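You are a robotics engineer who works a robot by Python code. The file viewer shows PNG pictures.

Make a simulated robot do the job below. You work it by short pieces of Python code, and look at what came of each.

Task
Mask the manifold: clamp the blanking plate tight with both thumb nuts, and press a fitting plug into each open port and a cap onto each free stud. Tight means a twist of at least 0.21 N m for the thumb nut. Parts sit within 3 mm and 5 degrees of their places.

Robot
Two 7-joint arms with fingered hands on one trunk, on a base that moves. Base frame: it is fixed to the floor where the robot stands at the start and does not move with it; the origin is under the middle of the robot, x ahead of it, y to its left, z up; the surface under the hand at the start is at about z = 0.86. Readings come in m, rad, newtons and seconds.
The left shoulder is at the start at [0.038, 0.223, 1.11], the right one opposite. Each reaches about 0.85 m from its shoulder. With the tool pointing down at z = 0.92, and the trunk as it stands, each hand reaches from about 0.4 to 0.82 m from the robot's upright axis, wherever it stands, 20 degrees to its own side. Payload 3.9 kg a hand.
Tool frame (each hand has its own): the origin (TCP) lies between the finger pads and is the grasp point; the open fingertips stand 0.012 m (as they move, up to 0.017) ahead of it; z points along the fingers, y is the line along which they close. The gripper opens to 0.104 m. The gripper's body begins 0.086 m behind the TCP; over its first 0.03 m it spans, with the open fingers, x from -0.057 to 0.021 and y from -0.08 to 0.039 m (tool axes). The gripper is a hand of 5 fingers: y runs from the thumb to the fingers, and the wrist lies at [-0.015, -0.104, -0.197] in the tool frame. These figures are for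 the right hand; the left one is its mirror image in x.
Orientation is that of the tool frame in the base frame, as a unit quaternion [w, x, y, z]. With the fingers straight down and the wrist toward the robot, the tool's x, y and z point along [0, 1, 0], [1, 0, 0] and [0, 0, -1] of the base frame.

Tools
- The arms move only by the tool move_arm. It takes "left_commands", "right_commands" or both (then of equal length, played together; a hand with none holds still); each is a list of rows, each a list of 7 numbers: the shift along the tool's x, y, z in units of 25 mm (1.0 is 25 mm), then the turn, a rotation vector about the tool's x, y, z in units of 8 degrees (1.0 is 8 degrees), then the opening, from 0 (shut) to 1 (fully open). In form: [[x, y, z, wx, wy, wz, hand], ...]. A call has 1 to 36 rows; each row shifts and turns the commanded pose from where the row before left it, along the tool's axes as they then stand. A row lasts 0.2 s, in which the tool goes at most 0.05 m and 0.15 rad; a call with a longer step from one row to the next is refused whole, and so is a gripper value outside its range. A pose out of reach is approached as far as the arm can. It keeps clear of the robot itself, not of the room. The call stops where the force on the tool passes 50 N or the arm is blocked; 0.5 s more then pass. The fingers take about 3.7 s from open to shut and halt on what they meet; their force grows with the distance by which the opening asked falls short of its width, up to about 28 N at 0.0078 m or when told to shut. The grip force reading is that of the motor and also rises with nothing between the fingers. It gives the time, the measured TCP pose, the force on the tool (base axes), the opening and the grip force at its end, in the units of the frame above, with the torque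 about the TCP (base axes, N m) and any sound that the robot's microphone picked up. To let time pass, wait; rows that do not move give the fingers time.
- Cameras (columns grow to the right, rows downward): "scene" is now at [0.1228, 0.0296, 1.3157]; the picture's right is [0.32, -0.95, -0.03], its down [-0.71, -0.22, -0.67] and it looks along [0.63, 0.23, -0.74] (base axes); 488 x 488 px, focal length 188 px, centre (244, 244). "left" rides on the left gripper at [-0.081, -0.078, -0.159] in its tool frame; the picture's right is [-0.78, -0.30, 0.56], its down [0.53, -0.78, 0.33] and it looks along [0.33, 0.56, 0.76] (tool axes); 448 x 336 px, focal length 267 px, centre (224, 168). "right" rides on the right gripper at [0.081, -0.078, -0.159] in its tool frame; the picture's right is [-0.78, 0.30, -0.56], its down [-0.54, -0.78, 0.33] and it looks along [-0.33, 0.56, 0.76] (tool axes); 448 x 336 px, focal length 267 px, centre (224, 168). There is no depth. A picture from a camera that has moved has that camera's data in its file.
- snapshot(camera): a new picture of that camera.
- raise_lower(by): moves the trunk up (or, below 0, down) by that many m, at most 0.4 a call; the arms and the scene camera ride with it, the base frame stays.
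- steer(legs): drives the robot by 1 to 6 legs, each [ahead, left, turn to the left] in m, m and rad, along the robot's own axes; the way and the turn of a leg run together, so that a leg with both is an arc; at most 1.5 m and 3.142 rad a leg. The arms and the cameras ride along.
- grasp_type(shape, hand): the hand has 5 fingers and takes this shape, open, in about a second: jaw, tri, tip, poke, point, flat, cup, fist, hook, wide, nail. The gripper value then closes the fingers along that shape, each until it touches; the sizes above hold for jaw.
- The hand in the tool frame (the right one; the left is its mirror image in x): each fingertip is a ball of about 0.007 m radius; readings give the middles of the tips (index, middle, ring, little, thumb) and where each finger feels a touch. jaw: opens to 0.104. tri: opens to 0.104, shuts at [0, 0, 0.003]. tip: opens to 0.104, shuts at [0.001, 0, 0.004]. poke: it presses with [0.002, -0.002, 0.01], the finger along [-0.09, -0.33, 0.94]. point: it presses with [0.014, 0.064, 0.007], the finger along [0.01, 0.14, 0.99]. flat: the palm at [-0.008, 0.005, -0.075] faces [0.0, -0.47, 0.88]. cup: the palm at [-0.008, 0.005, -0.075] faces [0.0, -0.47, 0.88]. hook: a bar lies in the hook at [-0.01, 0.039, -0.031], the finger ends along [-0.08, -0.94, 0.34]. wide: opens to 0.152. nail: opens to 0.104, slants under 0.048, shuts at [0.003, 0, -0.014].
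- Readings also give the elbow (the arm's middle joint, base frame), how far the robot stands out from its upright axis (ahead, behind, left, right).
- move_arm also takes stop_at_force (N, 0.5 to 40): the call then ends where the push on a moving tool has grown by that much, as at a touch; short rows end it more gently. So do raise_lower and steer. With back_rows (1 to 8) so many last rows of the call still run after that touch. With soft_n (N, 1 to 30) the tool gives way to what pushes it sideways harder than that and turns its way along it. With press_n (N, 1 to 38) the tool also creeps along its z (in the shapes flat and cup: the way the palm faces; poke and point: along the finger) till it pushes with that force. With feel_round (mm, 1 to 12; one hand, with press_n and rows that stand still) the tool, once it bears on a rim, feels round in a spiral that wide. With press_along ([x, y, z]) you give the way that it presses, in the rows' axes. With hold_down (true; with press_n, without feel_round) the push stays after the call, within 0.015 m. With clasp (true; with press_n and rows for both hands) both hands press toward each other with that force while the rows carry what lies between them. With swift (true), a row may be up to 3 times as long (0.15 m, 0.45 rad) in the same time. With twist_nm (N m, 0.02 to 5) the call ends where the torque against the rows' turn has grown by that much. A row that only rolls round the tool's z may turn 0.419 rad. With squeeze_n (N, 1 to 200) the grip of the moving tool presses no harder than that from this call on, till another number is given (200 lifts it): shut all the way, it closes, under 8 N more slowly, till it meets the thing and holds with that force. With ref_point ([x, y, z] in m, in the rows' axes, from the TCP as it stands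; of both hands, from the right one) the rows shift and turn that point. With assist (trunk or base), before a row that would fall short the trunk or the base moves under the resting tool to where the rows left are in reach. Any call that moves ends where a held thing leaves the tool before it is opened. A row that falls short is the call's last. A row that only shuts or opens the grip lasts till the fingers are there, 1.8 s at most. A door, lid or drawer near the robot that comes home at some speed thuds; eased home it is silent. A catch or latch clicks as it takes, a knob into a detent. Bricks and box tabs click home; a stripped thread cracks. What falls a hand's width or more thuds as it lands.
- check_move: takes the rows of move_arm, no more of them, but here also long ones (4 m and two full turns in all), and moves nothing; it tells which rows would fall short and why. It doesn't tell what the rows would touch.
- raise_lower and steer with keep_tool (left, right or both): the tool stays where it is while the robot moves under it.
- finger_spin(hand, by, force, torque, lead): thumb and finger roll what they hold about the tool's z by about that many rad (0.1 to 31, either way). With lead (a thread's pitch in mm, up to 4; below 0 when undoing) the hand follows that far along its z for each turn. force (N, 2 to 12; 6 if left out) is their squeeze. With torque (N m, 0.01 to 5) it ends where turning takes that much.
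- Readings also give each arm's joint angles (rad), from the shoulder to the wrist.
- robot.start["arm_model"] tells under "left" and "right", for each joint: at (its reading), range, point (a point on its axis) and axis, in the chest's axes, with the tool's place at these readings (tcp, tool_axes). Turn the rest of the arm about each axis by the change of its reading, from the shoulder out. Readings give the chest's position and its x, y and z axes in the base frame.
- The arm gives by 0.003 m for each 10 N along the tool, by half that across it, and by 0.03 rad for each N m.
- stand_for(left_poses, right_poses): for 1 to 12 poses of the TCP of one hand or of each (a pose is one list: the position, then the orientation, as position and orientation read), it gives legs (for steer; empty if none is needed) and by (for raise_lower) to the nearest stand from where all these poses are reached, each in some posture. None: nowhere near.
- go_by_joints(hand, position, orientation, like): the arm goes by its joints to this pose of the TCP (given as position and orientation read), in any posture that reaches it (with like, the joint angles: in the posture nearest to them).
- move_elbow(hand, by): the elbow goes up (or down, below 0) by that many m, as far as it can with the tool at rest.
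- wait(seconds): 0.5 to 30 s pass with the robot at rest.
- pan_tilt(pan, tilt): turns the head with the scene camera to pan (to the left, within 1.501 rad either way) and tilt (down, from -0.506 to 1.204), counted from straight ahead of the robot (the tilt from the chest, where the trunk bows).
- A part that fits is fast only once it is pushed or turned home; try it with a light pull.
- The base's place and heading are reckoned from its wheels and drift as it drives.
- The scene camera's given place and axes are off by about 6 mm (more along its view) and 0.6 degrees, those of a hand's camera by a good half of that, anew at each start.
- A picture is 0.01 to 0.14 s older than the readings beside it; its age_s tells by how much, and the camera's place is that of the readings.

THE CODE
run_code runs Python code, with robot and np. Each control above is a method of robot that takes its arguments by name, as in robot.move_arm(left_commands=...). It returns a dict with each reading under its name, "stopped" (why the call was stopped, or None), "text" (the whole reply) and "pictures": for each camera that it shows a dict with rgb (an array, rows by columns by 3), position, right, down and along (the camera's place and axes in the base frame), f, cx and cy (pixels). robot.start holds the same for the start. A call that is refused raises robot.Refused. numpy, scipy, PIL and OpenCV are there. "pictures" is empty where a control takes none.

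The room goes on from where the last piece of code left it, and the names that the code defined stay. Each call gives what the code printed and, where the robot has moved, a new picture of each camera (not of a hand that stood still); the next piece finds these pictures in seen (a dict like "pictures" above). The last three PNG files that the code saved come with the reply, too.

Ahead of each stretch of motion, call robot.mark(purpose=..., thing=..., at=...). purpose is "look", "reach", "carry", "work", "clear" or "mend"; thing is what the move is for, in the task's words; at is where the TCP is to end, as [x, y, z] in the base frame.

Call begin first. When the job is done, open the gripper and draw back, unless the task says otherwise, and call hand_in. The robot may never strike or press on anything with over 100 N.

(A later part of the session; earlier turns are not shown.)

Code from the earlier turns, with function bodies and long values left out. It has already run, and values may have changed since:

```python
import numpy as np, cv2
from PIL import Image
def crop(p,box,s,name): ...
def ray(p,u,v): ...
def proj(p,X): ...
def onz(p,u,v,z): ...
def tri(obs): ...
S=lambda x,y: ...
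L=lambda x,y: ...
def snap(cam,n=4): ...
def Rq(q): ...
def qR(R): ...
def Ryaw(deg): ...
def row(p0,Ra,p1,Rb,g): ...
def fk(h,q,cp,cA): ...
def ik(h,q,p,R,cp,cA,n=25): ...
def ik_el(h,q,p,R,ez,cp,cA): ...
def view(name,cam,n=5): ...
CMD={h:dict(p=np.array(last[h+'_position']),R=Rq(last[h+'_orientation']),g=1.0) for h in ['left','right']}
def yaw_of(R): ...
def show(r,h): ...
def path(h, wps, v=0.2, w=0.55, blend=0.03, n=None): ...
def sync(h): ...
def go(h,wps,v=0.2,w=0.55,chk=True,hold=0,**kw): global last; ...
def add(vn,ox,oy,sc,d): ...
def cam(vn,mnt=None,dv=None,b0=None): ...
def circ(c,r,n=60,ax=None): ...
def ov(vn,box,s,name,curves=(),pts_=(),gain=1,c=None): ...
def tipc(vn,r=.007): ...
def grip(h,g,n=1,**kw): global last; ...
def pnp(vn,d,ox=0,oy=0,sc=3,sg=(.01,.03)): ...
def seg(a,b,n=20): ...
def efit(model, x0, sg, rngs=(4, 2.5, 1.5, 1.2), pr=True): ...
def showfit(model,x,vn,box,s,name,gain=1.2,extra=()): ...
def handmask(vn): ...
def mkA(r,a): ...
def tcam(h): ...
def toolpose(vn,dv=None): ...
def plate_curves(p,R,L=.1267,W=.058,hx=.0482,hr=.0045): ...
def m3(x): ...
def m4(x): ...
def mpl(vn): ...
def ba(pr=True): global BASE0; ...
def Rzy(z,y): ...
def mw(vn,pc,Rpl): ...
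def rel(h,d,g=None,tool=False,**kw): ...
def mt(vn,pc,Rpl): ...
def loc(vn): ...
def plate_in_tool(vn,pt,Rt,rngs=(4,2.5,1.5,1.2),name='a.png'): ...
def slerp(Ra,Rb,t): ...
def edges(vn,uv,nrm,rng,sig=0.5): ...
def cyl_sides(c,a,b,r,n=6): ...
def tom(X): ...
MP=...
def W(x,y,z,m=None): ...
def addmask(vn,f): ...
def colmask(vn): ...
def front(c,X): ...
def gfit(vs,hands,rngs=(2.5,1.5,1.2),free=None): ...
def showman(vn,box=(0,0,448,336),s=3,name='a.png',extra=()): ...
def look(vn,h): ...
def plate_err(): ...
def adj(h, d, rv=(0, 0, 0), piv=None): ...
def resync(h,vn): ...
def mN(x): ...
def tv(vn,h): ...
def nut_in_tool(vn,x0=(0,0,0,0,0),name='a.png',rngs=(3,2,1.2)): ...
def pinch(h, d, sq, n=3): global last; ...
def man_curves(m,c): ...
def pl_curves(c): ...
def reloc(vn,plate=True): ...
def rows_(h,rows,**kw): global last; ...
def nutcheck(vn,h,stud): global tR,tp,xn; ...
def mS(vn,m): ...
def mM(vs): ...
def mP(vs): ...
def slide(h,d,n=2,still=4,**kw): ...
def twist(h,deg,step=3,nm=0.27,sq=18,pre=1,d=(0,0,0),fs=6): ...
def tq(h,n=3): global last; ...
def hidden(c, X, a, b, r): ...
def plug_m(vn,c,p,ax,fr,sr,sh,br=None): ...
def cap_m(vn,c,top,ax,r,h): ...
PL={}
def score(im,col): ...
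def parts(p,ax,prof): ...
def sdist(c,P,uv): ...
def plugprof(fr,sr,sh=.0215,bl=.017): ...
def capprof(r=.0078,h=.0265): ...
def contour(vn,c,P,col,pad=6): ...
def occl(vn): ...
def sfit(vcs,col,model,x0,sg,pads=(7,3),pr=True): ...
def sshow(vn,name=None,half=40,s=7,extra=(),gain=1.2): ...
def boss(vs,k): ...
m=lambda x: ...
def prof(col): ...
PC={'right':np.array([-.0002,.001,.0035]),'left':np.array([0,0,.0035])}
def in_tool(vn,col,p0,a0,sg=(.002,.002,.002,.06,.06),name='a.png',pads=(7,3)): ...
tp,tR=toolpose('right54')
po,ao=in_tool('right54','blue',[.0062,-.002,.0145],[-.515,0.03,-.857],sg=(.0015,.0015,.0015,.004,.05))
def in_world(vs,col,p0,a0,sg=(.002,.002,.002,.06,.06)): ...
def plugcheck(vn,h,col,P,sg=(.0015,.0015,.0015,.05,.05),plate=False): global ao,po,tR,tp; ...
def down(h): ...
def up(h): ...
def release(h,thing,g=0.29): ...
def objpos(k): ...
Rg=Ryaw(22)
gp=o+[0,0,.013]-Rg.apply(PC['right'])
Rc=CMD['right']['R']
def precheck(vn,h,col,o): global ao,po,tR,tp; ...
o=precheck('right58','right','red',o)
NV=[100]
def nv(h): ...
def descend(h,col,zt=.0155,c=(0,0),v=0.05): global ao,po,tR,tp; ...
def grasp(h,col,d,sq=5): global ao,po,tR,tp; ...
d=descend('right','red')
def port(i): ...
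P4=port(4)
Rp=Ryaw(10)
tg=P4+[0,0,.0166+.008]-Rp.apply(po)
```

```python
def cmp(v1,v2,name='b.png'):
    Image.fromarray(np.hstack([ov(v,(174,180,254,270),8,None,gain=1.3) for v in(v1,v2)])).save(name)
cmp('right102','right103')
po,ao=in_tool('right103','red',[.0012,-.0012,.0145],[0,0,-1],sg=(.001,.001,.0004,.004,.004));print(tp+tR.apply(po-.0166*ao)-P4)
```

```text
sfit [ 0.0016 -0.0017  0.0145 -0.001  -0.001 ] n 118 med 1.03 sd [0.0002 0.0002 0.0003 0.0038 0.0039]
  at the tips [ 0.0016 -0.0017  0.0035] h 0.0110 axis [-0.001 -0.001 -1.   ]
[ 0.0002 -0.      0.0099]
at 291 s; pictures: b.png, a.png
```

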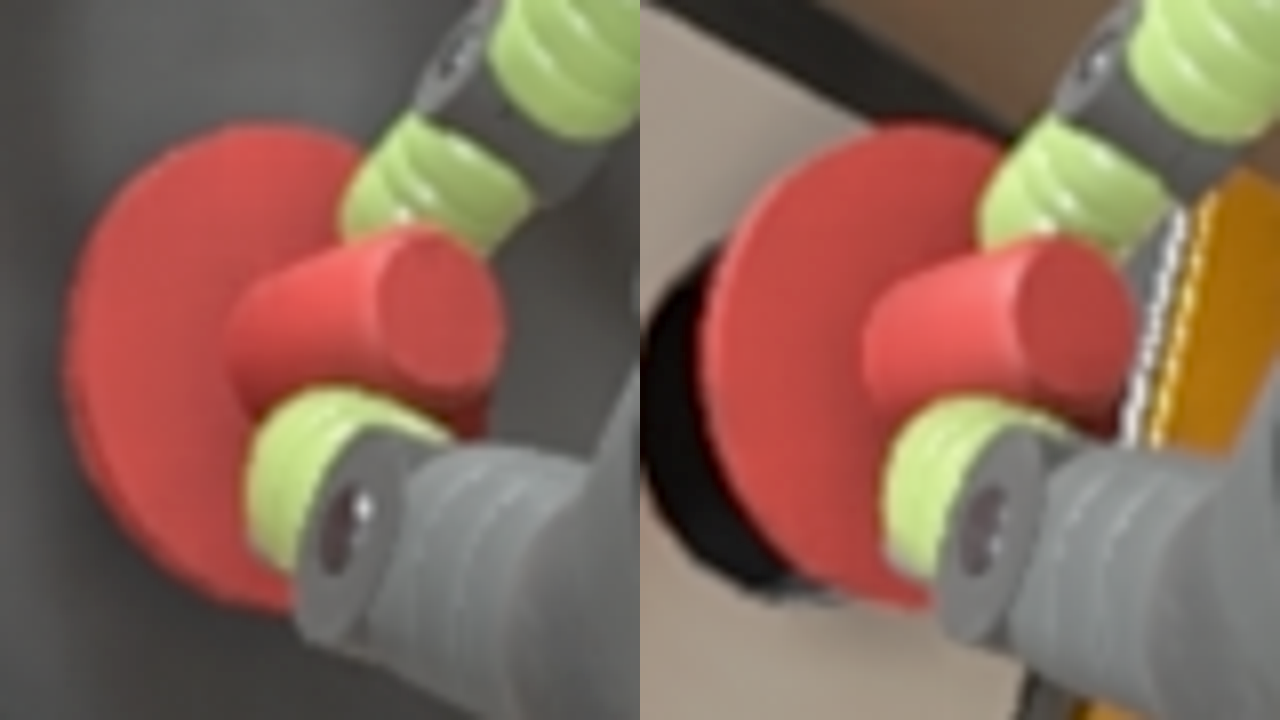

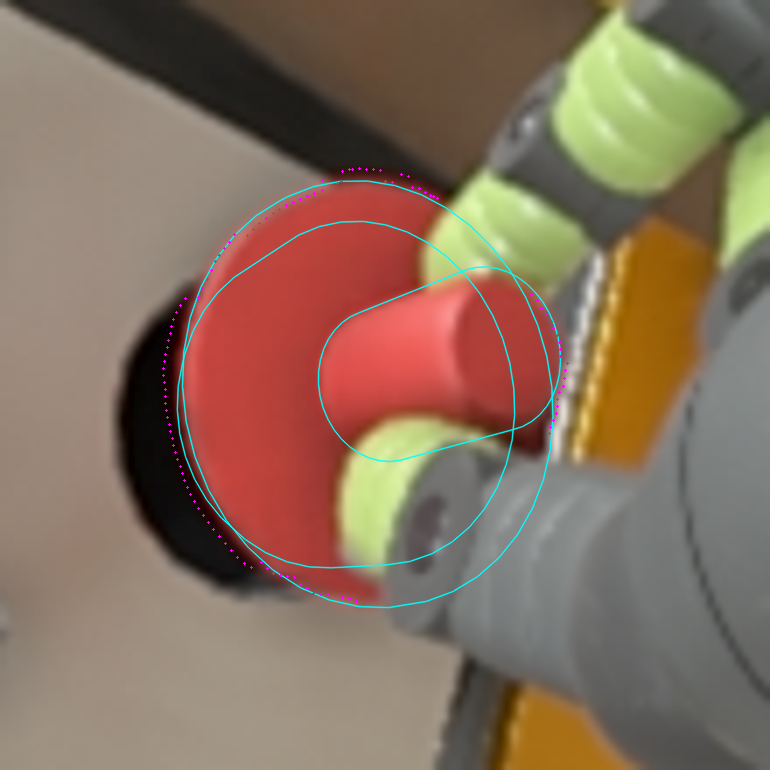

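```python
def insert(h,dxy,dz,rv=(0,0,0),f=3.5,v=0.018,first=.004):
    piv=tp+tR.apply(po-.012*ao);p,R=adj(h,np.array([dxy[0],dxy[1],-first]),rv,piv)
    return go(h,[(p,R,0),(p-[0,0,dz-first],R,0)],v=v,w=0.2,stop_at_force=f,hold=2)
insert('right',(-.0007,-.0005),.025)
e=plugcheck(nv('right'),'right','red',P4,sg=(.001,.001,.001,.02,.02))
```

```text
right t 293.1 stop stopped in row 10 (right hand): the force on the tool changed by as much as was asked; the commanded pose now lies on the row's line, as far along as the tool got p [0.6824, 0.075, 0.9765] cmd [0.6808 0.075  0.9716] yaw 10.0 z [ 0.002 -0.001 -1.   ] 
  F [-1.0, 1.3, -0.2] T [0.02, 0.02, 0.0] w 0.0106 ff 4.9 q [1.857, 0.38, -1.665, 1.262, -1.868, 1.14, -2.295] el [0.3794, -0.1865, 1.1646] 
  tips [[0.0006, 0.0114, 0.004], [-0.0072, -0.0017, -0.0576], [-0.0248, -0.0044, -0.064], [-0.0371, -0.006, -0.0689], [-0.0007, -0.0162, 0.0027]]
  * right_touch [[0.0013, 0.0054, 0.0041], None, None, None, [0.0015, -0.0099, 0.0034]]
  * right joints allow a turn about the tool's z of [1.396, -0.349]
  * heard snap
  * stopped in row 10 (right hand) the force on the tool changed by as much as was asked; the commanded pose now lies on the row's line, as far along as the tool got
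fit [ 0.0003  0.0006 -0.0003 -0.0003  0.0001 -0.0005] n 89 med 0.35 sd [0.0002 0.0002 0.0001 0.0008 0.0009 0.0006]
sfit [ 0.0007 -0.0015  0.0155  0.0172 -0.0016] n 112 med 0.16 sd [0.0002 0.0002 0.0004 0.0094 0.0081]
  at the tips [ 0.0009 -0.0016  0.0035] h 0.0120 axis [ 0.0172 -0.0016 -0.9999]
  top [-0.0002 -0.0008  0.0034] axis [-0.0064  0.0178  0.9998] tip [-0.0001 -0.0011 -0.0132] tcp [0.6815 0.0752 0.9765]
at 293 s; pictures: scene, right, a.png
```

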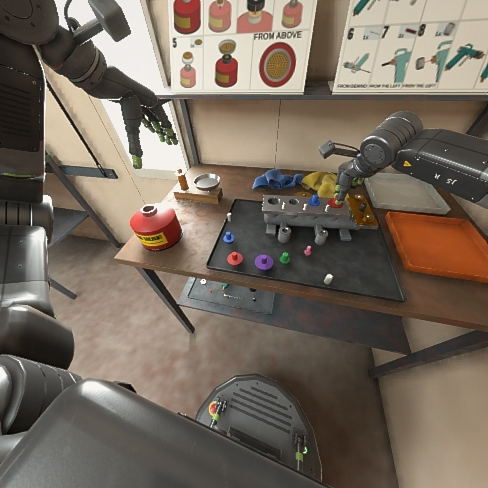

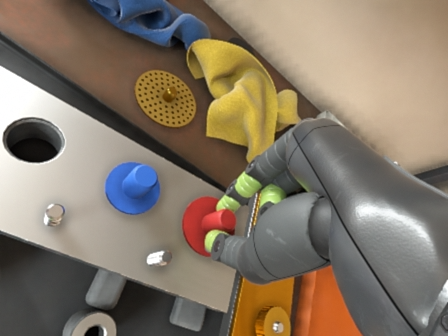

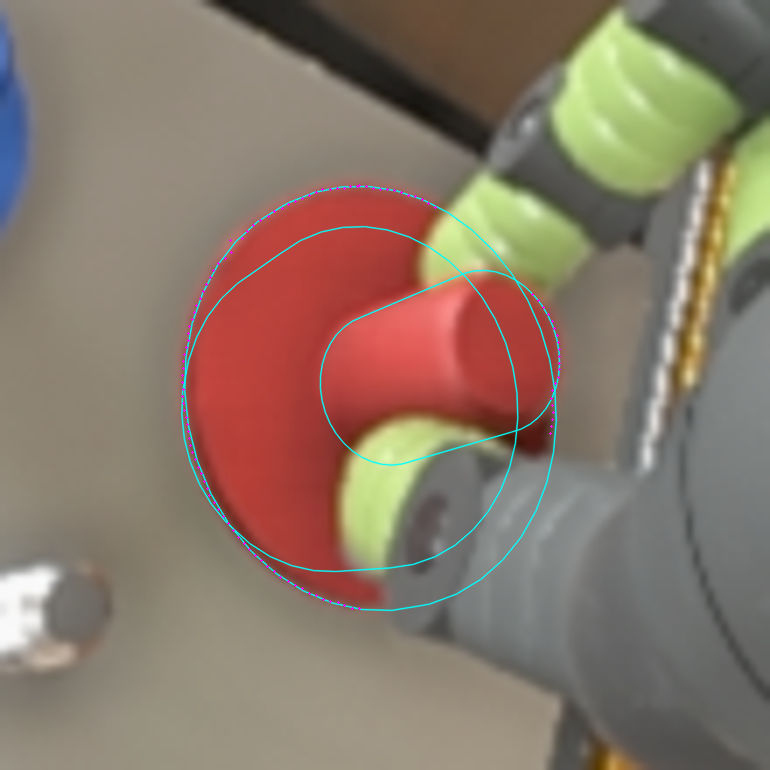

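```python
def home(h,col,P,thing,f=9,n=5):
    robot.mark(purpose="work",thing=thing,at=list(CMD[h]['p']))
    rows_(h,[[0]*7]*n,press_n=f,press_along=down(h),squeeze_n=6.5)
    plugcheck(nv(h),h,col,P,sg=(.001,.001,.002,.02,.02))
    rows_(h,[[0]*7]*6,press_n=1.5,press_along=up(h))
    plugcheck(nv(h),h,col,P,sg=(.001,.001,.002,.02,.02))
home('right','red',P4,'red plug')
```

```text
right t 294.5 stop None p [0.6817, 0.0757, 0.9728] cmd [0.6824 0.075  0.9765] yaw 10.0 z [ 0.006  0.    -1.   ] 
  F [-1.1, 1.4, 7.7] T [0.01, 0.02, 0.01] w 0.0148 ff 6.3 q [1.85, 0.384, -1.669, 1.265, -1.88, 1.127, -2.288] el [0.3841, -0.1924, 1.1577] 
  tips [[0.0011, 0.0097, 0.0035], [-0.0085, -0.0028, -0.0584], [-0.0252, -0.0056, -0.0648], [-0.0373, -0.0053, -0.0698], [0.0, -0.0148, 0.0026]]
  * left_mean force [0.03, -0.05, 0.12]
  * right_mean force [-0.96, 0.45, 5.71]
  * right_touch [[0.0021, 0.0047, 0.0026], None, None, None, [0.0009, -0.0104, 0.0017]]
  * right joints allow a turn about the tool's z of [1.396, -0.349]
fit [-0.0006 -0.      0.0009 -0.0001 -0.0006 -0.    ] n 87 med 0.36 sd [0.0002 0.0002 0.0001 0.0008 0.0009 0.0006]
sfit [ 0.0009 -0.0014  0.013   0.0172 -0.0046] n 113 med 0.15 sd [0.0002 0.0002 0.0004 0.0085 0.0088]
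  at the tips [ 0.001  -0.0015  0.0035] h 0.0095 axis [ 0.0172 -0.0046 -0.9998]
  top [-0.     -0.001   0.0033] axis [-0.0161  0.0148  0.9998] tip [ 0.0003 -0.0012 -0.0133] tcp [0.6816 0.0749 0.9737]
right t 296.0 stop None p [0.6821, 0.0741, 0.9763] cmd [0.6817 0.0757 0.9728] yaw 10.0 z [ 0.002 -0.001 -1.   ] 
  F [-1.1, -0.4, -4.7] T [0.01, -0.02, -0.02] w 0.0135 ff 7.4 q [1.857, 0.382, -1.667, 1.265, -1.873, 1.138, -2.292] el [0.3793, -0.1874, 1.1618] 
  tips [[0.001, 0.0103, 0.004], [-0.0085, -0.0028, -0.0584], [-0.0252, -0.0056, -0.0648], [-0.0373, -0.0053, -0.0698], [0.0, -0.0148, 0.0026]]
  * left_mean force [-0.14, 0.13, 0.08]
  * right_mean force [-0.65, -0.34, -1.55]
  * right_touch [[0.0012, 0.0062, 0.0033], None, None, None, [0.001, -0.0099, 0.0018]]
  * right joints allow a turn about the tool's z of [1.396, -0.349]
fit [-0.0003 -0.0002 -0.0004 -0.0001 -0.0003  0.0013] n 91 med 0.3 sd [0.0002 0.0002 0.0001 0.0008 0.0009 0.0006]
sfit [ 0.0013 -0.0016  0.0146  0.0309 -0.0032] n 114 med 0.18 sd [0.0002 0.0002 0.0005 0.0105 0.0083]
  at the tips [ 0.0016 -0.0017  0.0035] h 0.0111 axis [ 0.0309 -0.0032 -0.9995]
  top [-0.0002 -0.0011  0.0034] axis [-0.0118  0.0307  0.9995] tip [ 0.     -0.0017 -0.0132] tcp [0.6817 0.0744 0.9755]
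at 296 s; pictures: scene, right, a.png
```

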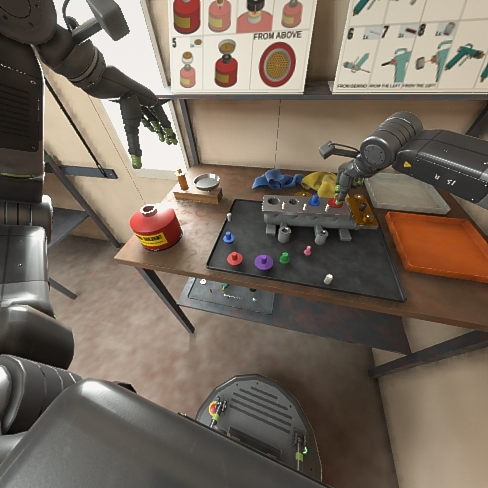

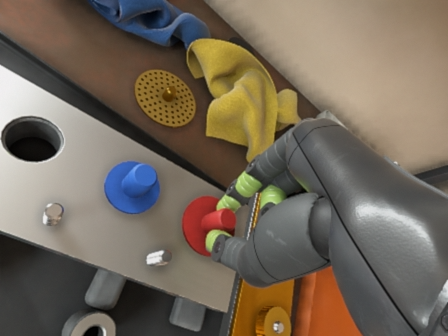

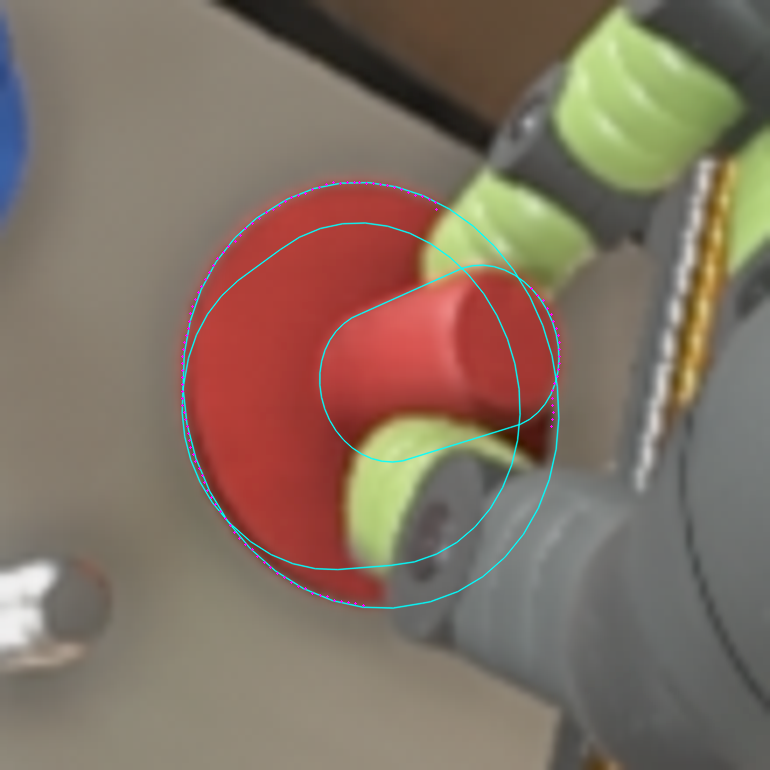

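```python
c=tcam('right')
def onx(u,v,x): o,d=ray(c,u,v);return o+d*(x-o[0])/d[0]
print('open .43',onx(714/3,512/3,.009),onx(770/3,452/3,.013),'mid DIP',onx(773/3,625/3,-.002))
print('shut',onx(690/3,568/3,.009),onx(750/3,505/3,.013))
S2=W(MP['s2x'],MP['s2y'],MP['zs']);S1=W(MP['s1x'],MP['s1y'],MP['zs']);print(S1,S2)
def chk(h,poses):
    p,R=CMD[h]['p'],CMD[h]['R'];rows=[]
    for q,ps in poses:
        R2=Ryaw(ps) if np.isscalar(ps) else ps;rows.append(row(p,R,q,R2,.3));p,R=np.array(q),R2
    return robot.check_move(**{h+'_commands':rows})['text'].split('\n')[0][:200]
o=objpos('pink');g_=objpos('grn')
for ps in[-35,-45,-55]:
    print(ps,chk('right',[(o+[0,0,.12],ps),(o+[0,0,.016],ps),(S2+[0,0,.05],ps),(S2+[0,0,.018],ps),(g_+[0,0,.06],-20),(g_+[0,0,.016],-20),(S1+[0,0,.05],ps),(S1+[0,0,.018],ps)]))
for ps in[45,55,65]:
    print('L',ps,chk('left',[(g_+[0,0,.06],0),(g_+[0,0,.016],0),(S1+[0,0,.05],ps),(S1+[0,0,.018],ps)]))
```

```text
open .43 [ 0.009   0.0332 -0.0132] [ 0.013   0.0373 -0.0374] mid DIP [-0.002   0.0023 -0.0336]
shut [ 0.009   0.0174 -0.0109] [ 0.013   0.0228 -0.0359]
[0.5615 0.1982 0.9154] [0.5871 0.0909 0.9154]
-35 every row is in reach
-45 every row is in reach
-55 every row is in reach
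L 45 every row is in reach
L 55 every row is in reach
L 65 every row is in reach
at 296 s; pictures: scene
```

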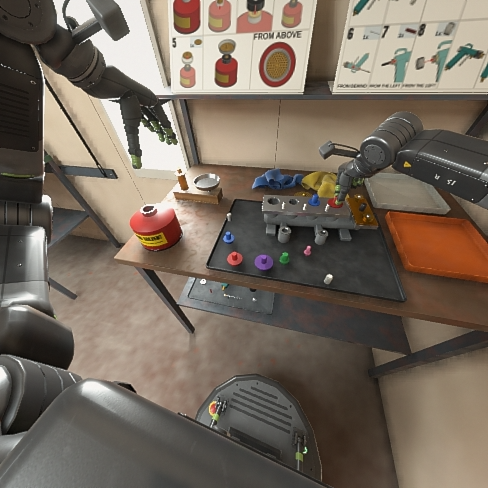

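```python
resync('right','right%d'%NV[0]);release('right','red plug',0.27)
o=objpos('pink');Rg=Ryaw(-28);gp=o+[0,0,.0155]
robot.mark(purpose="reach",thing="pink plug",at=list(gp))
go('right',[(CMD['right']['p']+[0,0,.033],None,None),([.60,.095,1.012],Ryaw(-8),None),(gp+[.003,0,.085],Rg,None),(gp+[0,0,.028],Rg,None)],v=0.15,hold=1)
o=precheck(nv('right'),'right','pink',o)
```

```text
right t 298.4 stop None p [0.6826, 0.0739, 0.9762] cmd [0.6819 0.0742 0.9759] yaw 10.0 z [ 0.002 -0.001 -1.   ] 
  F [0.4, -0.2, -1.0] T [-0.01, -0.02, 0.02] w 0.0262 ff 0.0 q [1.855, 0.382, -1.665, 1.262, -1.871, 1.138, -2.295] el [0.3801, -0.1885, 1.1592] 
  tips [[0.0003, 0.0208, 0.0039], [-0.0085, -0.0044, -0.0511], [-0.0254, -0.0073, -0.0577], [-0.0372, -0.0082, -0.0637], [-0.0001, -0.0238, 0.0027]]
  * left_mean force [0.06, -0.08, 0.37]
  * right_mean force [-0.6, -0.25, -0.09]
  * right joints allow a turn about the tool's z of [1.396, -0.349]
right t 301.0 stop None p [0.5302, 0.1201, 0.9252] cmd [0.5298 0.1194 0.924 ] yaw -27.7 z [-0.002 -0.001 -1.   ] 
  F [-0.8, 0.6, -0.2] T [0.02, 0.01, 0.0] w 0.0263 ff 0.3 q [1.89, 0.234, -1.773, 1.728, -1.967, 1.67, -1.129] el [0.3869, -0.1429, 1.1743] 
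  tips [[0.0007, 0.0217, 0.0036], [-0.0088, -0.0037, -0.0469], [-0.0252, -0.0069, -0.0544], [-0.0361, -0.0086, -0.0622], [-0.0001, -0.0238, 0.0027]]
  * right joints allow a turn about the tool's z of [4.712, -1.571]
sfit [0.531  0.1193 0.8807] n 87 med 0.28 sd [0.0001 0.0003 0.0005]
  obj [0.531  0.1193 0.8807] tcp [0.5306 0.1208 0.9258] in tool [-0.001   0.001   0.0451]
at 301 s; pictures: scene, right, a.png
```

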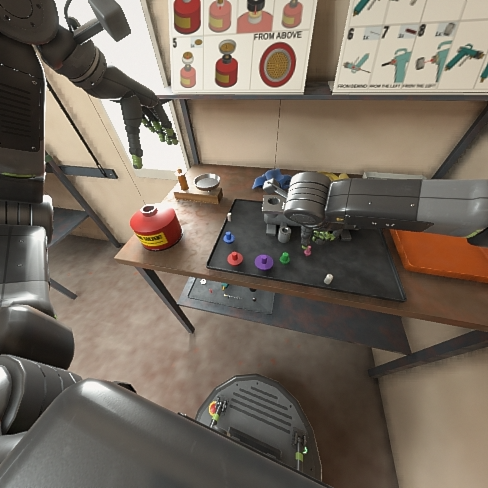

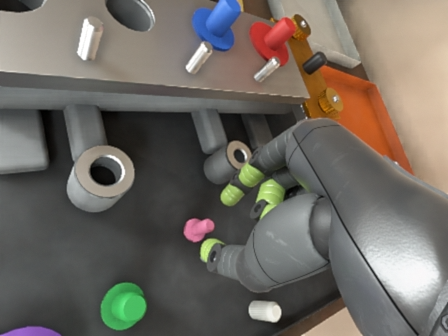

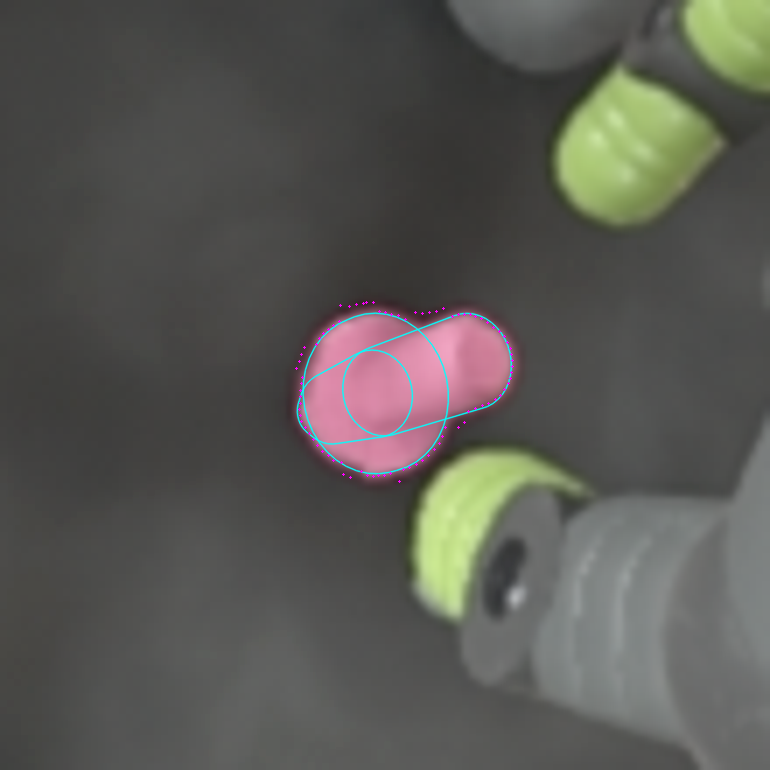

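```python
vS=('right%d'%NV[0]);reloc(vS,False)
ov(vS,(55,135,150,220),8,'b.png',[circ(S1,r) for r in(.0072,.0092)]);
d=descend('right','pink',c=(.0003,-.001))
```

```text
fit [-0.0005  0.0009  0.0006 -0.0012 -0.0006  0.0008] n 143 med 0.34 sd [0.0002 0.0002 0.0001 0.0008 0.0007 0.0006]
right t 302.4 stop None p [0.5317, 0.1167, 0.8933] cmd [0.5309 0.1172 0.8944] yaw -27.7 z [-0.002 -0.004 -1.   ] 
  F [-1.3, 0.0, 0.1] T [0.01, 0.0, -0.02] w 0.0263 ff 0.0 q [1.841, 0.236, -1.813, 1.73, -2.018, 1.634, -1.101] el [0.3924, -0.1423, 1.1574] 
  tips [[0.0007, 0.0217, 0.0036], [-0.0088, -0.0037, -0.0469], [-0.0252, -0.0069, -0.0544], [-0.0361, -0.0086, -0.0622], [-0.0001, -0.0238, 0.0027]]
  * right joints allow a turn about the tool's z of [4.712, -1.571]
sfit [ 0.0006 -0.0016  0.0149 -0.0038 -0.0006] n 96 med 0.19 sd [0.0003 0.0003 0.0006 0.0042 0.0039]
  at the tips [ 0.0006 -0.0016  0.0035] h 0.0114 axis [-0.0038 -0.0006 -1.    ]
at 302 s; pictures: scene, right, b.png, a.png
```

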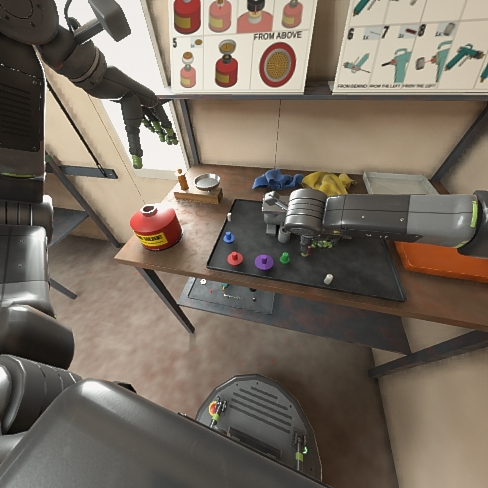

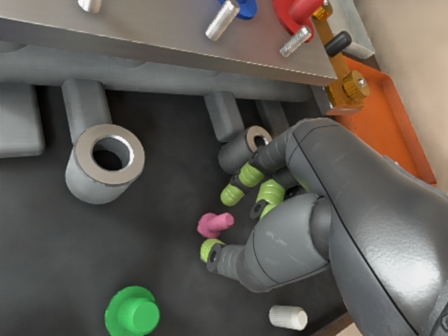

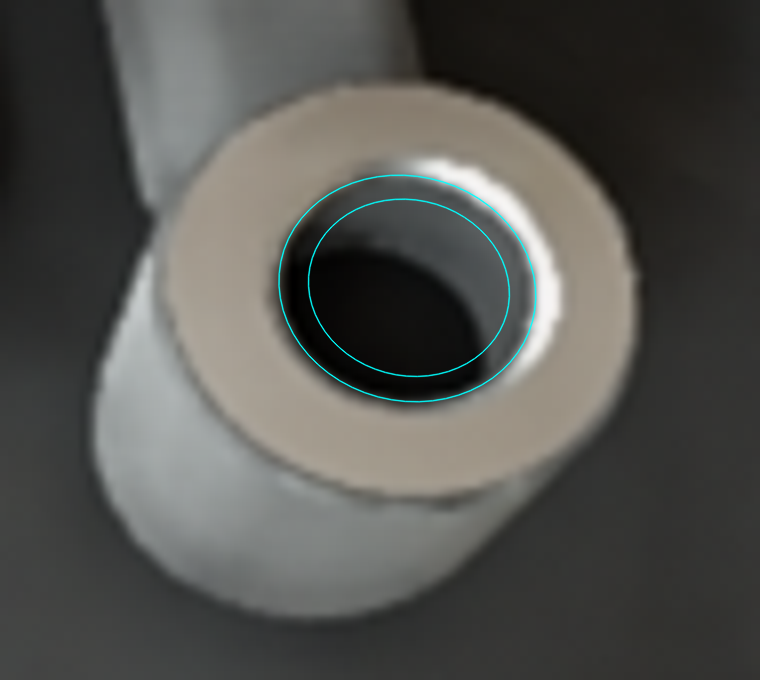

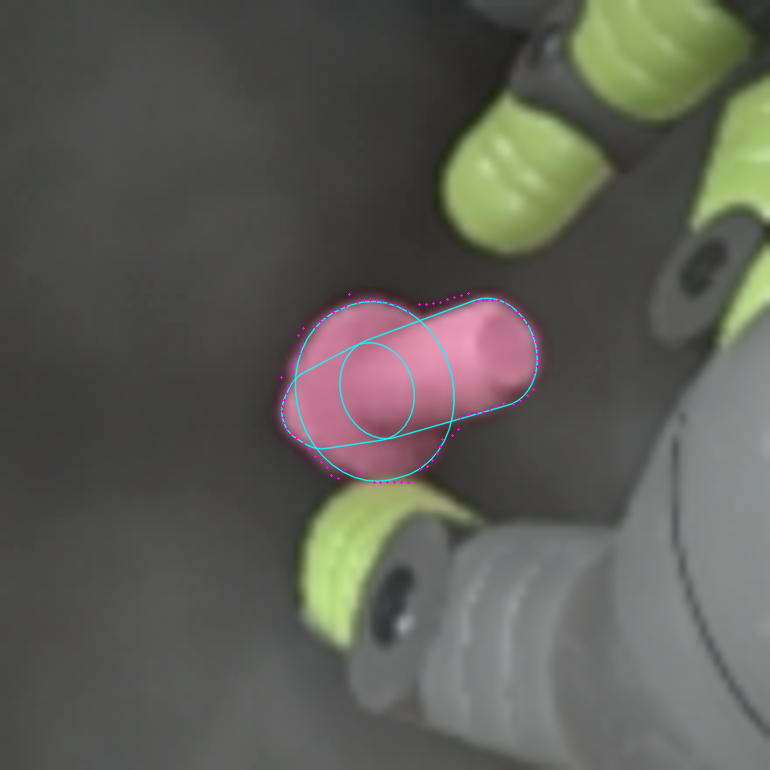

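```python
grasp('right','pink',np.zeros(3),sq=4)
```

```text
right t 304.2 stop None p [0.5318, 0.1188, 0.8954] cmd [0.5309 0.1172 0.8944] yaw -27.7 z [-0.002 -0.001 -1.   ] 
  F [0.1, -0.5, 0.1] T [-0.02, -0.04, -0.01] w 0.0047 ff 3.8 q [1.841, 0.234, -1.812, 1.73, -2.018, 1.635, -1.101] el [0.3924, -0.1423, 1.1574] 
  tips [[0.0012, 0.0104, 0.0038], [-0.0096, -0.0043, -0.0536], [-0.0249, -0.0072, -0.0612], [-0.0363, -0.0068, -0.0666], [0.0002, -0.0109, 0.0028]]
  * left_mean force [0.16, -0.17, 0.17]
  * right_mean force [-0.11, 0.01, 0.01]
  * right_touch [[0.0016, 0.0053, 0.0037], None, None, None, [0.0011, -0.0053, 0.0038]]
  * right joints allow a turn about the tool's z of [4.712, -1.571]
sfit [ 0.0009  0.0003  0.0144 -0.0043  0.086 ] n 62 med 0.12 sd [0.0003 0.0004 0.0007 0.0087 0.0088]
  at the tips [0.0009 0.0013 0.0035] h 0.0109 axis [-0.0043  0.0857 -0.9963]
at 304 s; pictures: scene, right, a.png
```

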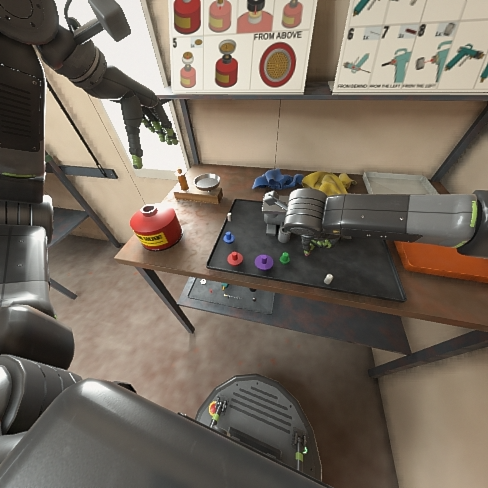

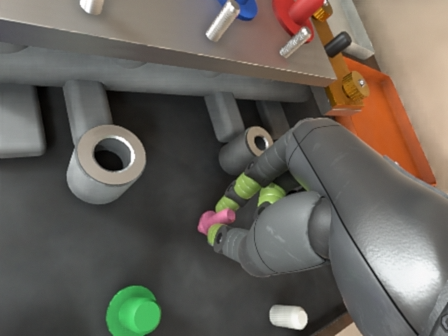

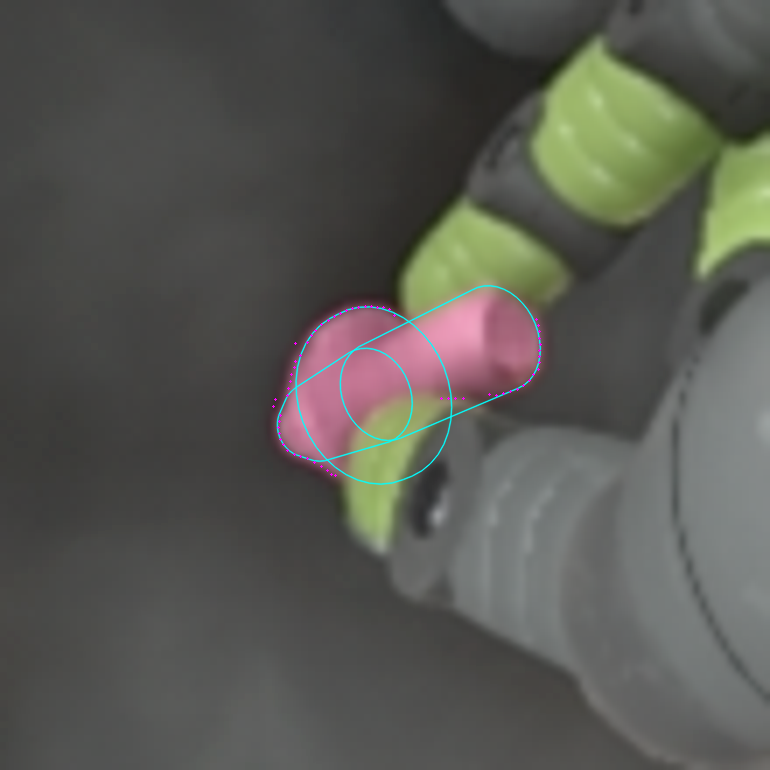

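```python
Rp=Ryaw(-42);tg=S2+[0,0,.008]-Rp.apply(po-.0166*ao)
CMD['right']['p']=.5*(CMD['right']['p']+tp)
robot.mark(purpose="carry",thing="pink plug",at=list(S2+[0,0,.018]))
go('right',[(CMD['right']['p']+[.004,-.002,.068],Ryaw(-36),0),(tg+[-.004,.002,.012],Rp,0),(tg,Rp,0)],v=0.09,hold=1)
e=plugcheck(nv('right'),'right','pink',S2,sg=(.001,.001,.0005,.05,.05));showman('right%d'%NV[0],name='b.png');
```

```text
right t 306.6 stop None p [0.5858, 0.0884, 0.955] cmd [0.5873 0.0894 0.9543] yaw -41.7 z [ 0.001 -0.002 -1.   ] 
  F [0.0, -0.2, -0.2] T [0.04, 0.0, -0.01] w 0.006 ff 4.3 q [1.915, 0.218, -1.761, 1.475, -1.909, 1.73, -1.159] el [0.3874, -0.1356, 1.1838] 
  tips [[0.0012, 0.0104, 0.0038], [-0.0091, -0.0035, -0.0541], [-0.0247, -0.0056, -0.0623], [-0.0364, -0.0064, -0.0679], [0.0002, -0.0109, 0.0028]]
  * right_touch [[0.0018, 0.0048, 0.0022], None, None, None, [0.0011, -0.0044, 0.0032]]
  * right joints allow a turn about the tool's z of [1.222, -1.571]
fit [-0.0003 -0.0001  0.0003 -0.0001  0.0009  0.0004] n 131 med 0.35 sd [0.0002 0.0002 0.0001 0.0007 0.0008 0.0006]
sfit [ 0.0012  0.0005  0.0143 -0.0118  0.0831] n 57 med 0.33 sd [0.0002 0.0003 0.0005 0.0102 0.0119]
  at the tips [0.001  0.0014 0.0035] h 0.0108 axis [-0.0117  0.0828 -0.9965]
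  top [ 0.0008 -0.0018  0.0253] axis [ 0.051  -0.0622  0.9968] tip [-0.     -0.0007  0.0087] tcp [0.5868 0.0886 0.955 ]
at 307 s; pictures: scene, right, a.png, b.png
```

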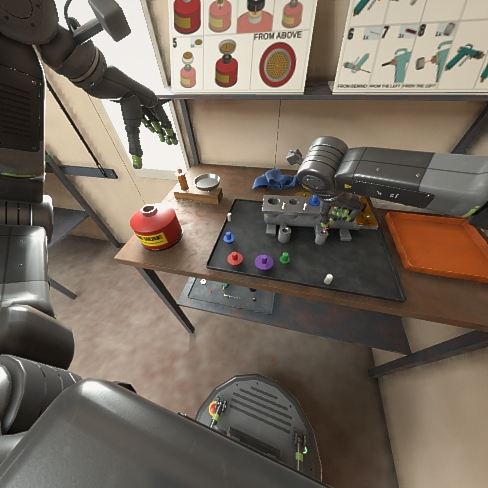

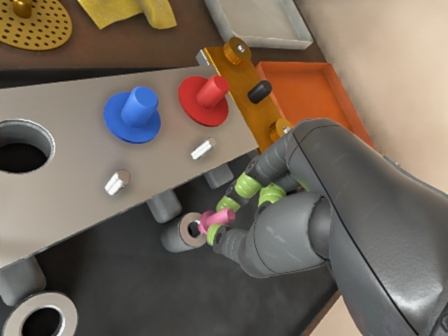

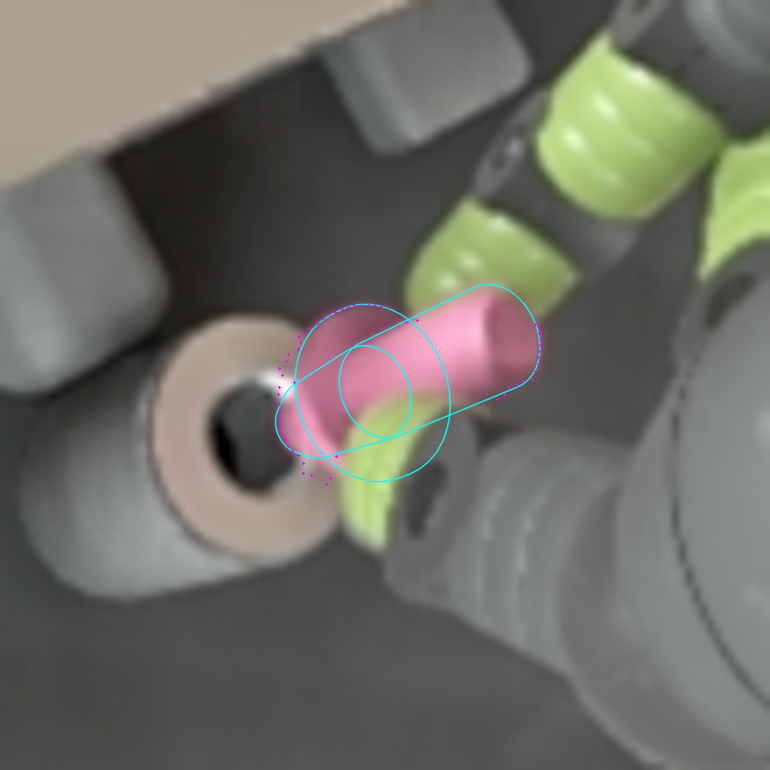

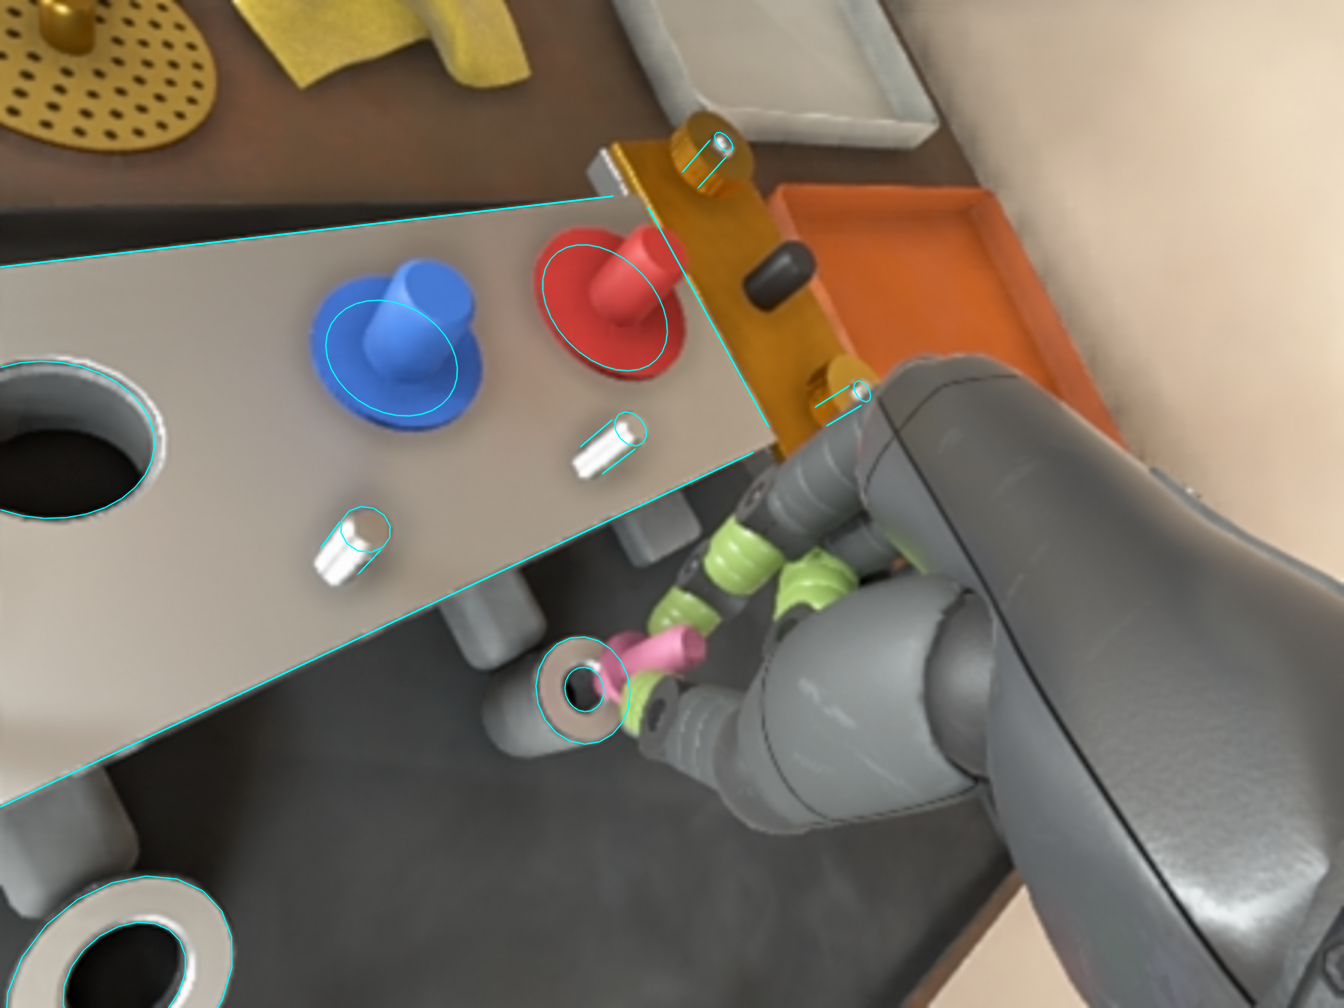

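```python
def rvfix(k=1.0): return k*np.degrees(np.cross(tR.apply(ao),[0,0,1]))
insert('right',(-.0002,.0006),.026,rv=rvfix(),f=3.0)
e=plugcheck(nv('right'),'right','pink',S2,sg=(.001,.001,.001,.03,.03))
```

```text
right t 309.2 stop stopped in row 11 (right hand): the force on the tool changed by as much as was asked; the commanded pose now lies on the row's line, as far along as the tool got p [0.5868, 0.0921, 0.9318] cmd [0.5858 0.0916 0.9283] yaw -41.7 z [ 0.05  -0.058 -0.997] 
  F [-0.6, 0.1, 2.7] T [0.03, -0.03, 0.0] w 0.0068 ff 4.2 q [1.888, 0.18, -1.817, 1.492, -1.974, 1.735, -1.098] el [0.3894, -0.1241, 1.172] 
  tips [[0.0012, 0.0104, 0.0038], [-0.0091, -0.0035, -0.0541], [-0.0247, -0.0056, -0.0623], [-0.0364, -0.0064, -0.0679], [-0.0005, -0.0103, 0.0033]]
  * right_touch [[0.0024, 0.0048, 0.0032], None, None, None, [0.0014, -0.0048, 0.0025]]
  * right joints allow a turn about the tool's z of [1.396, -1.571]
  * stopped in row 11 (right hand) the force on the tool changed by as much as was asked; the commanded pose now lies on the row's line, as far along as the tool got
fit [-0.0001  0.0006 -0.0005 -0.0015 -0.0009  0.0005] n 112 med 0.44 sd [0.0001 0.0001 0.0001 0.0007 0.0007 0.0007]
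sfit [ 0.0011  0.0005  0.0139 -0.0281  0.1036] n 58 med 0.34 sd [0.0004 0.0004 0.0008 0.0106 0.0107]
  at the tips [0.0008 0.0015 0.0035] h 0.0104 axis [-0.0279  0.103  -0.9943]
  top [0.0009 0.0002 0.0018] axis [ 0.0071 -0.0291  0.9995] tip [ 0.0008  0.0007 -0.0147] tcp [0.5863 0.0914 0.9311]
at 309 s; pictures: scene, right, a.png
```

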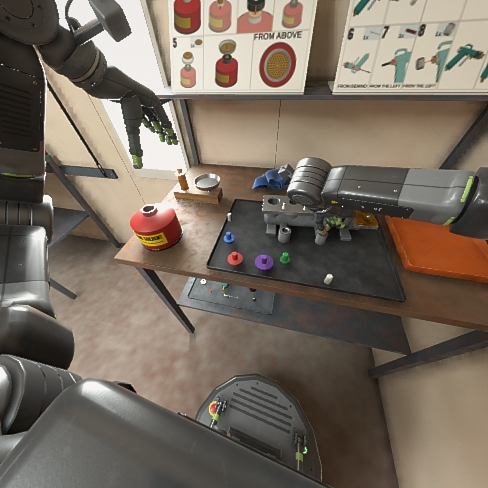

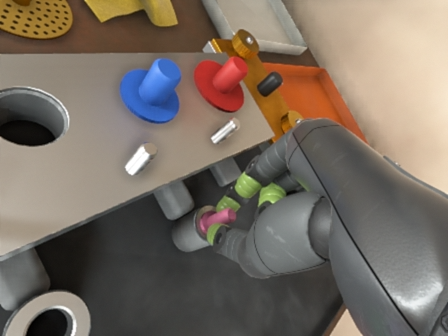

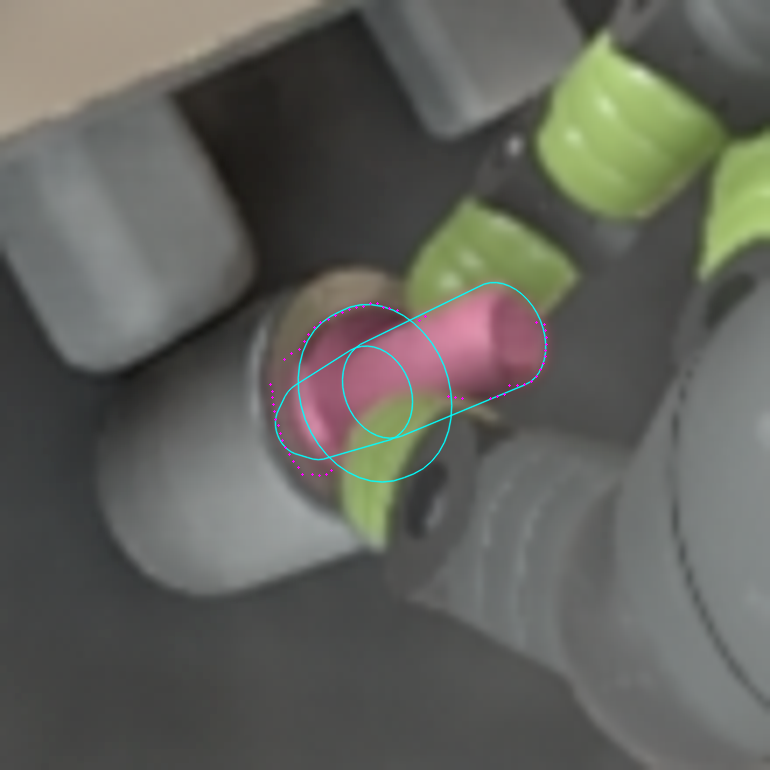

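```python
robot.mark(purpose="work",thing="pink plug",at=list(CMD['right']['p']))
rows_('right',[[0]*7]*6,press_n=9,press_along=down('right'),squeeze_n=5)
e=plugcheck(nv('right'),'right','pink',S2,sg=(.001,.001,.002,.02,.02))
```

```text
right t 310.6 stop None p [0.5857, 0.0918, 0.9304] cmd [0.5868 0.0921 0.9318] yaw -41.8 z [ 0.054 -0.057 -0.997] 
  F [-1.7, -0.1, 8.7] T [0.01, 0.0, -0.02] w 0.006 ff 5.5 q [1.885, 0.178, -1.819, 1.489, -1.979, 1.731, -1.094] el [0.3881, -0.1217, 1.1704] 
  tips [[0.0012, 0.0104, 0.0038], [-0.0093, -0.0028, -0.0574], [-0.025, -0.0042, -0.0641], [-0.0369, -0.0061, -0.0695], [-0.0005, -0.0103, 0.0033]]
  * left_mean force [0.06, 0.06, -0.07]
  * right_mean force [-0.73, -0.2, 6.17]
  * right_touch [[0.0026, 0.0053, 0.0042], None, None, None, [0.0019, -0.0043, 0.0027]]
  * right joints allow a turn about the tool's z of [1.396, -1.571]
fit [-0.      0.0005  0.0009 -0.0014 -0.0005  0.0005] n 110 med 0.41 sd [0.0001 0.0001 0.0001 0.0007 0.0007 0.0007]
sfit [ 0.0009  0.0008  0.0126 -0.0246  0.1096] n 59 med 0.56 sd [0.0005 0.0005 0.001  0.0116 0.011 ]
  at the tips [0.0006 0.0018 0.0035] h 0.0091 axis [-0.0244  0.1089 -0.9937]
  top [0.0012 0.0003 0.002 ] axis [ 0.0129 -0.0312  0.9994] tip [ 0.0009  0.0008 -0.0145] tcp [0.5864 0.0918 0.9299]
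at 311 s; pictures: scene, a.png
```

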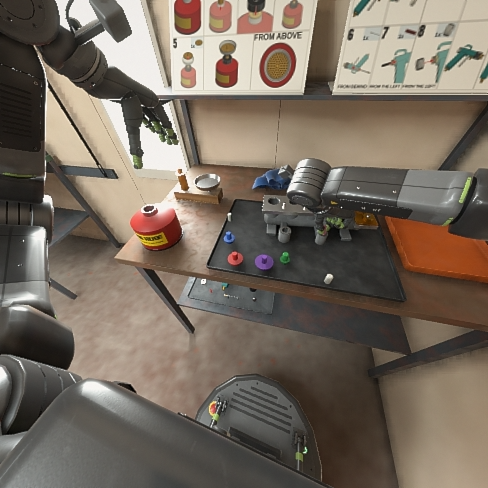

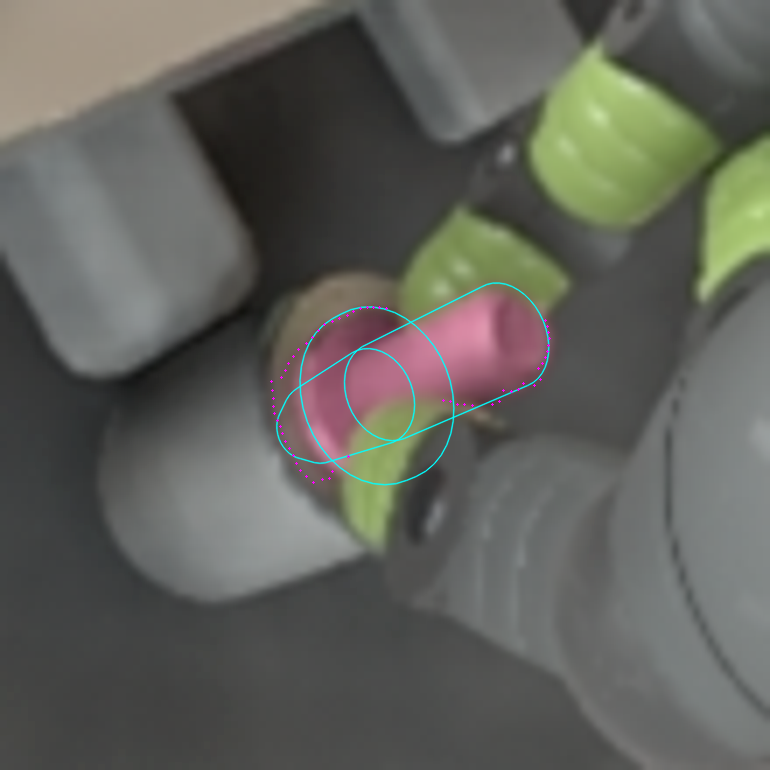

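```python
rows_('right',[[0]*7]*7,press_n=1.5,press_along=up('right'))
e=plugcheck(nv('right'),'right','pink',S2,sg=(.001,.001,.002,.02,.02))
```

```text
right t 312.4 stop None p [0.5861, 0.0912, 0.939] cmd [0.5857 0.0918 0.9304] yaw -41.7 z [ 0.049 -0.061 -0.997] 
  F [-0.2, 0.1, -0.8] T [-0.01, -0.01, 0.02] w 0.0057 ff 4.9 q [1.899, 0.18, -1.81, 1.491, -1.965, 1.742, -1.105] el [0.3877, -0.1224, 1.1738] 
  tips [[0.0012, 0.0104, 0.0038], [-0.0093, -0.0028, -0.0574], [-0.025, -0.0042, -0.0641], [-0.0369, -0.0061, -0.0695], [-0.0005, -0.0103, 0.0033]]
  * left_mean force [0.18, -0.12, -0.08]
  * right_mean force [-0.34, -0.08, 1.03]
  * right_touch [[0.002, 0.0041, 0.004], None, None, None, [0.0005, -0.0037, 0.0034]]
  * right joints allow a turn about the tool's z of [1.396, -1.571]
fit [ 0.0005 -0.0001  0.001  -0.0005 -0.0004  0.0005] n 119 med 0.35 sd [0.0001 0.0001 0.0001 0.0007 0.0007 0.0006]
sfit [ 0.0007  0.0006  0.014  -0.0161  0.1071] n 40 med 0.56 sd [0.0005 0.0006 0.0011 0.0143 0.0153]
  at the tips [0.0005 0.0017 0.0035] h 0.0106 axis [-0.016   0.1064 -0.9942]
  top [0.0004 0.0002 0.0087] axis [ 0.0183 -0.0224  0.9996] tip [ 0.0001  0.0006 -0.0079] tcp [0.586  0.0919 0.938 ]
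at 312 s; pictures: scene, right, a.png
```

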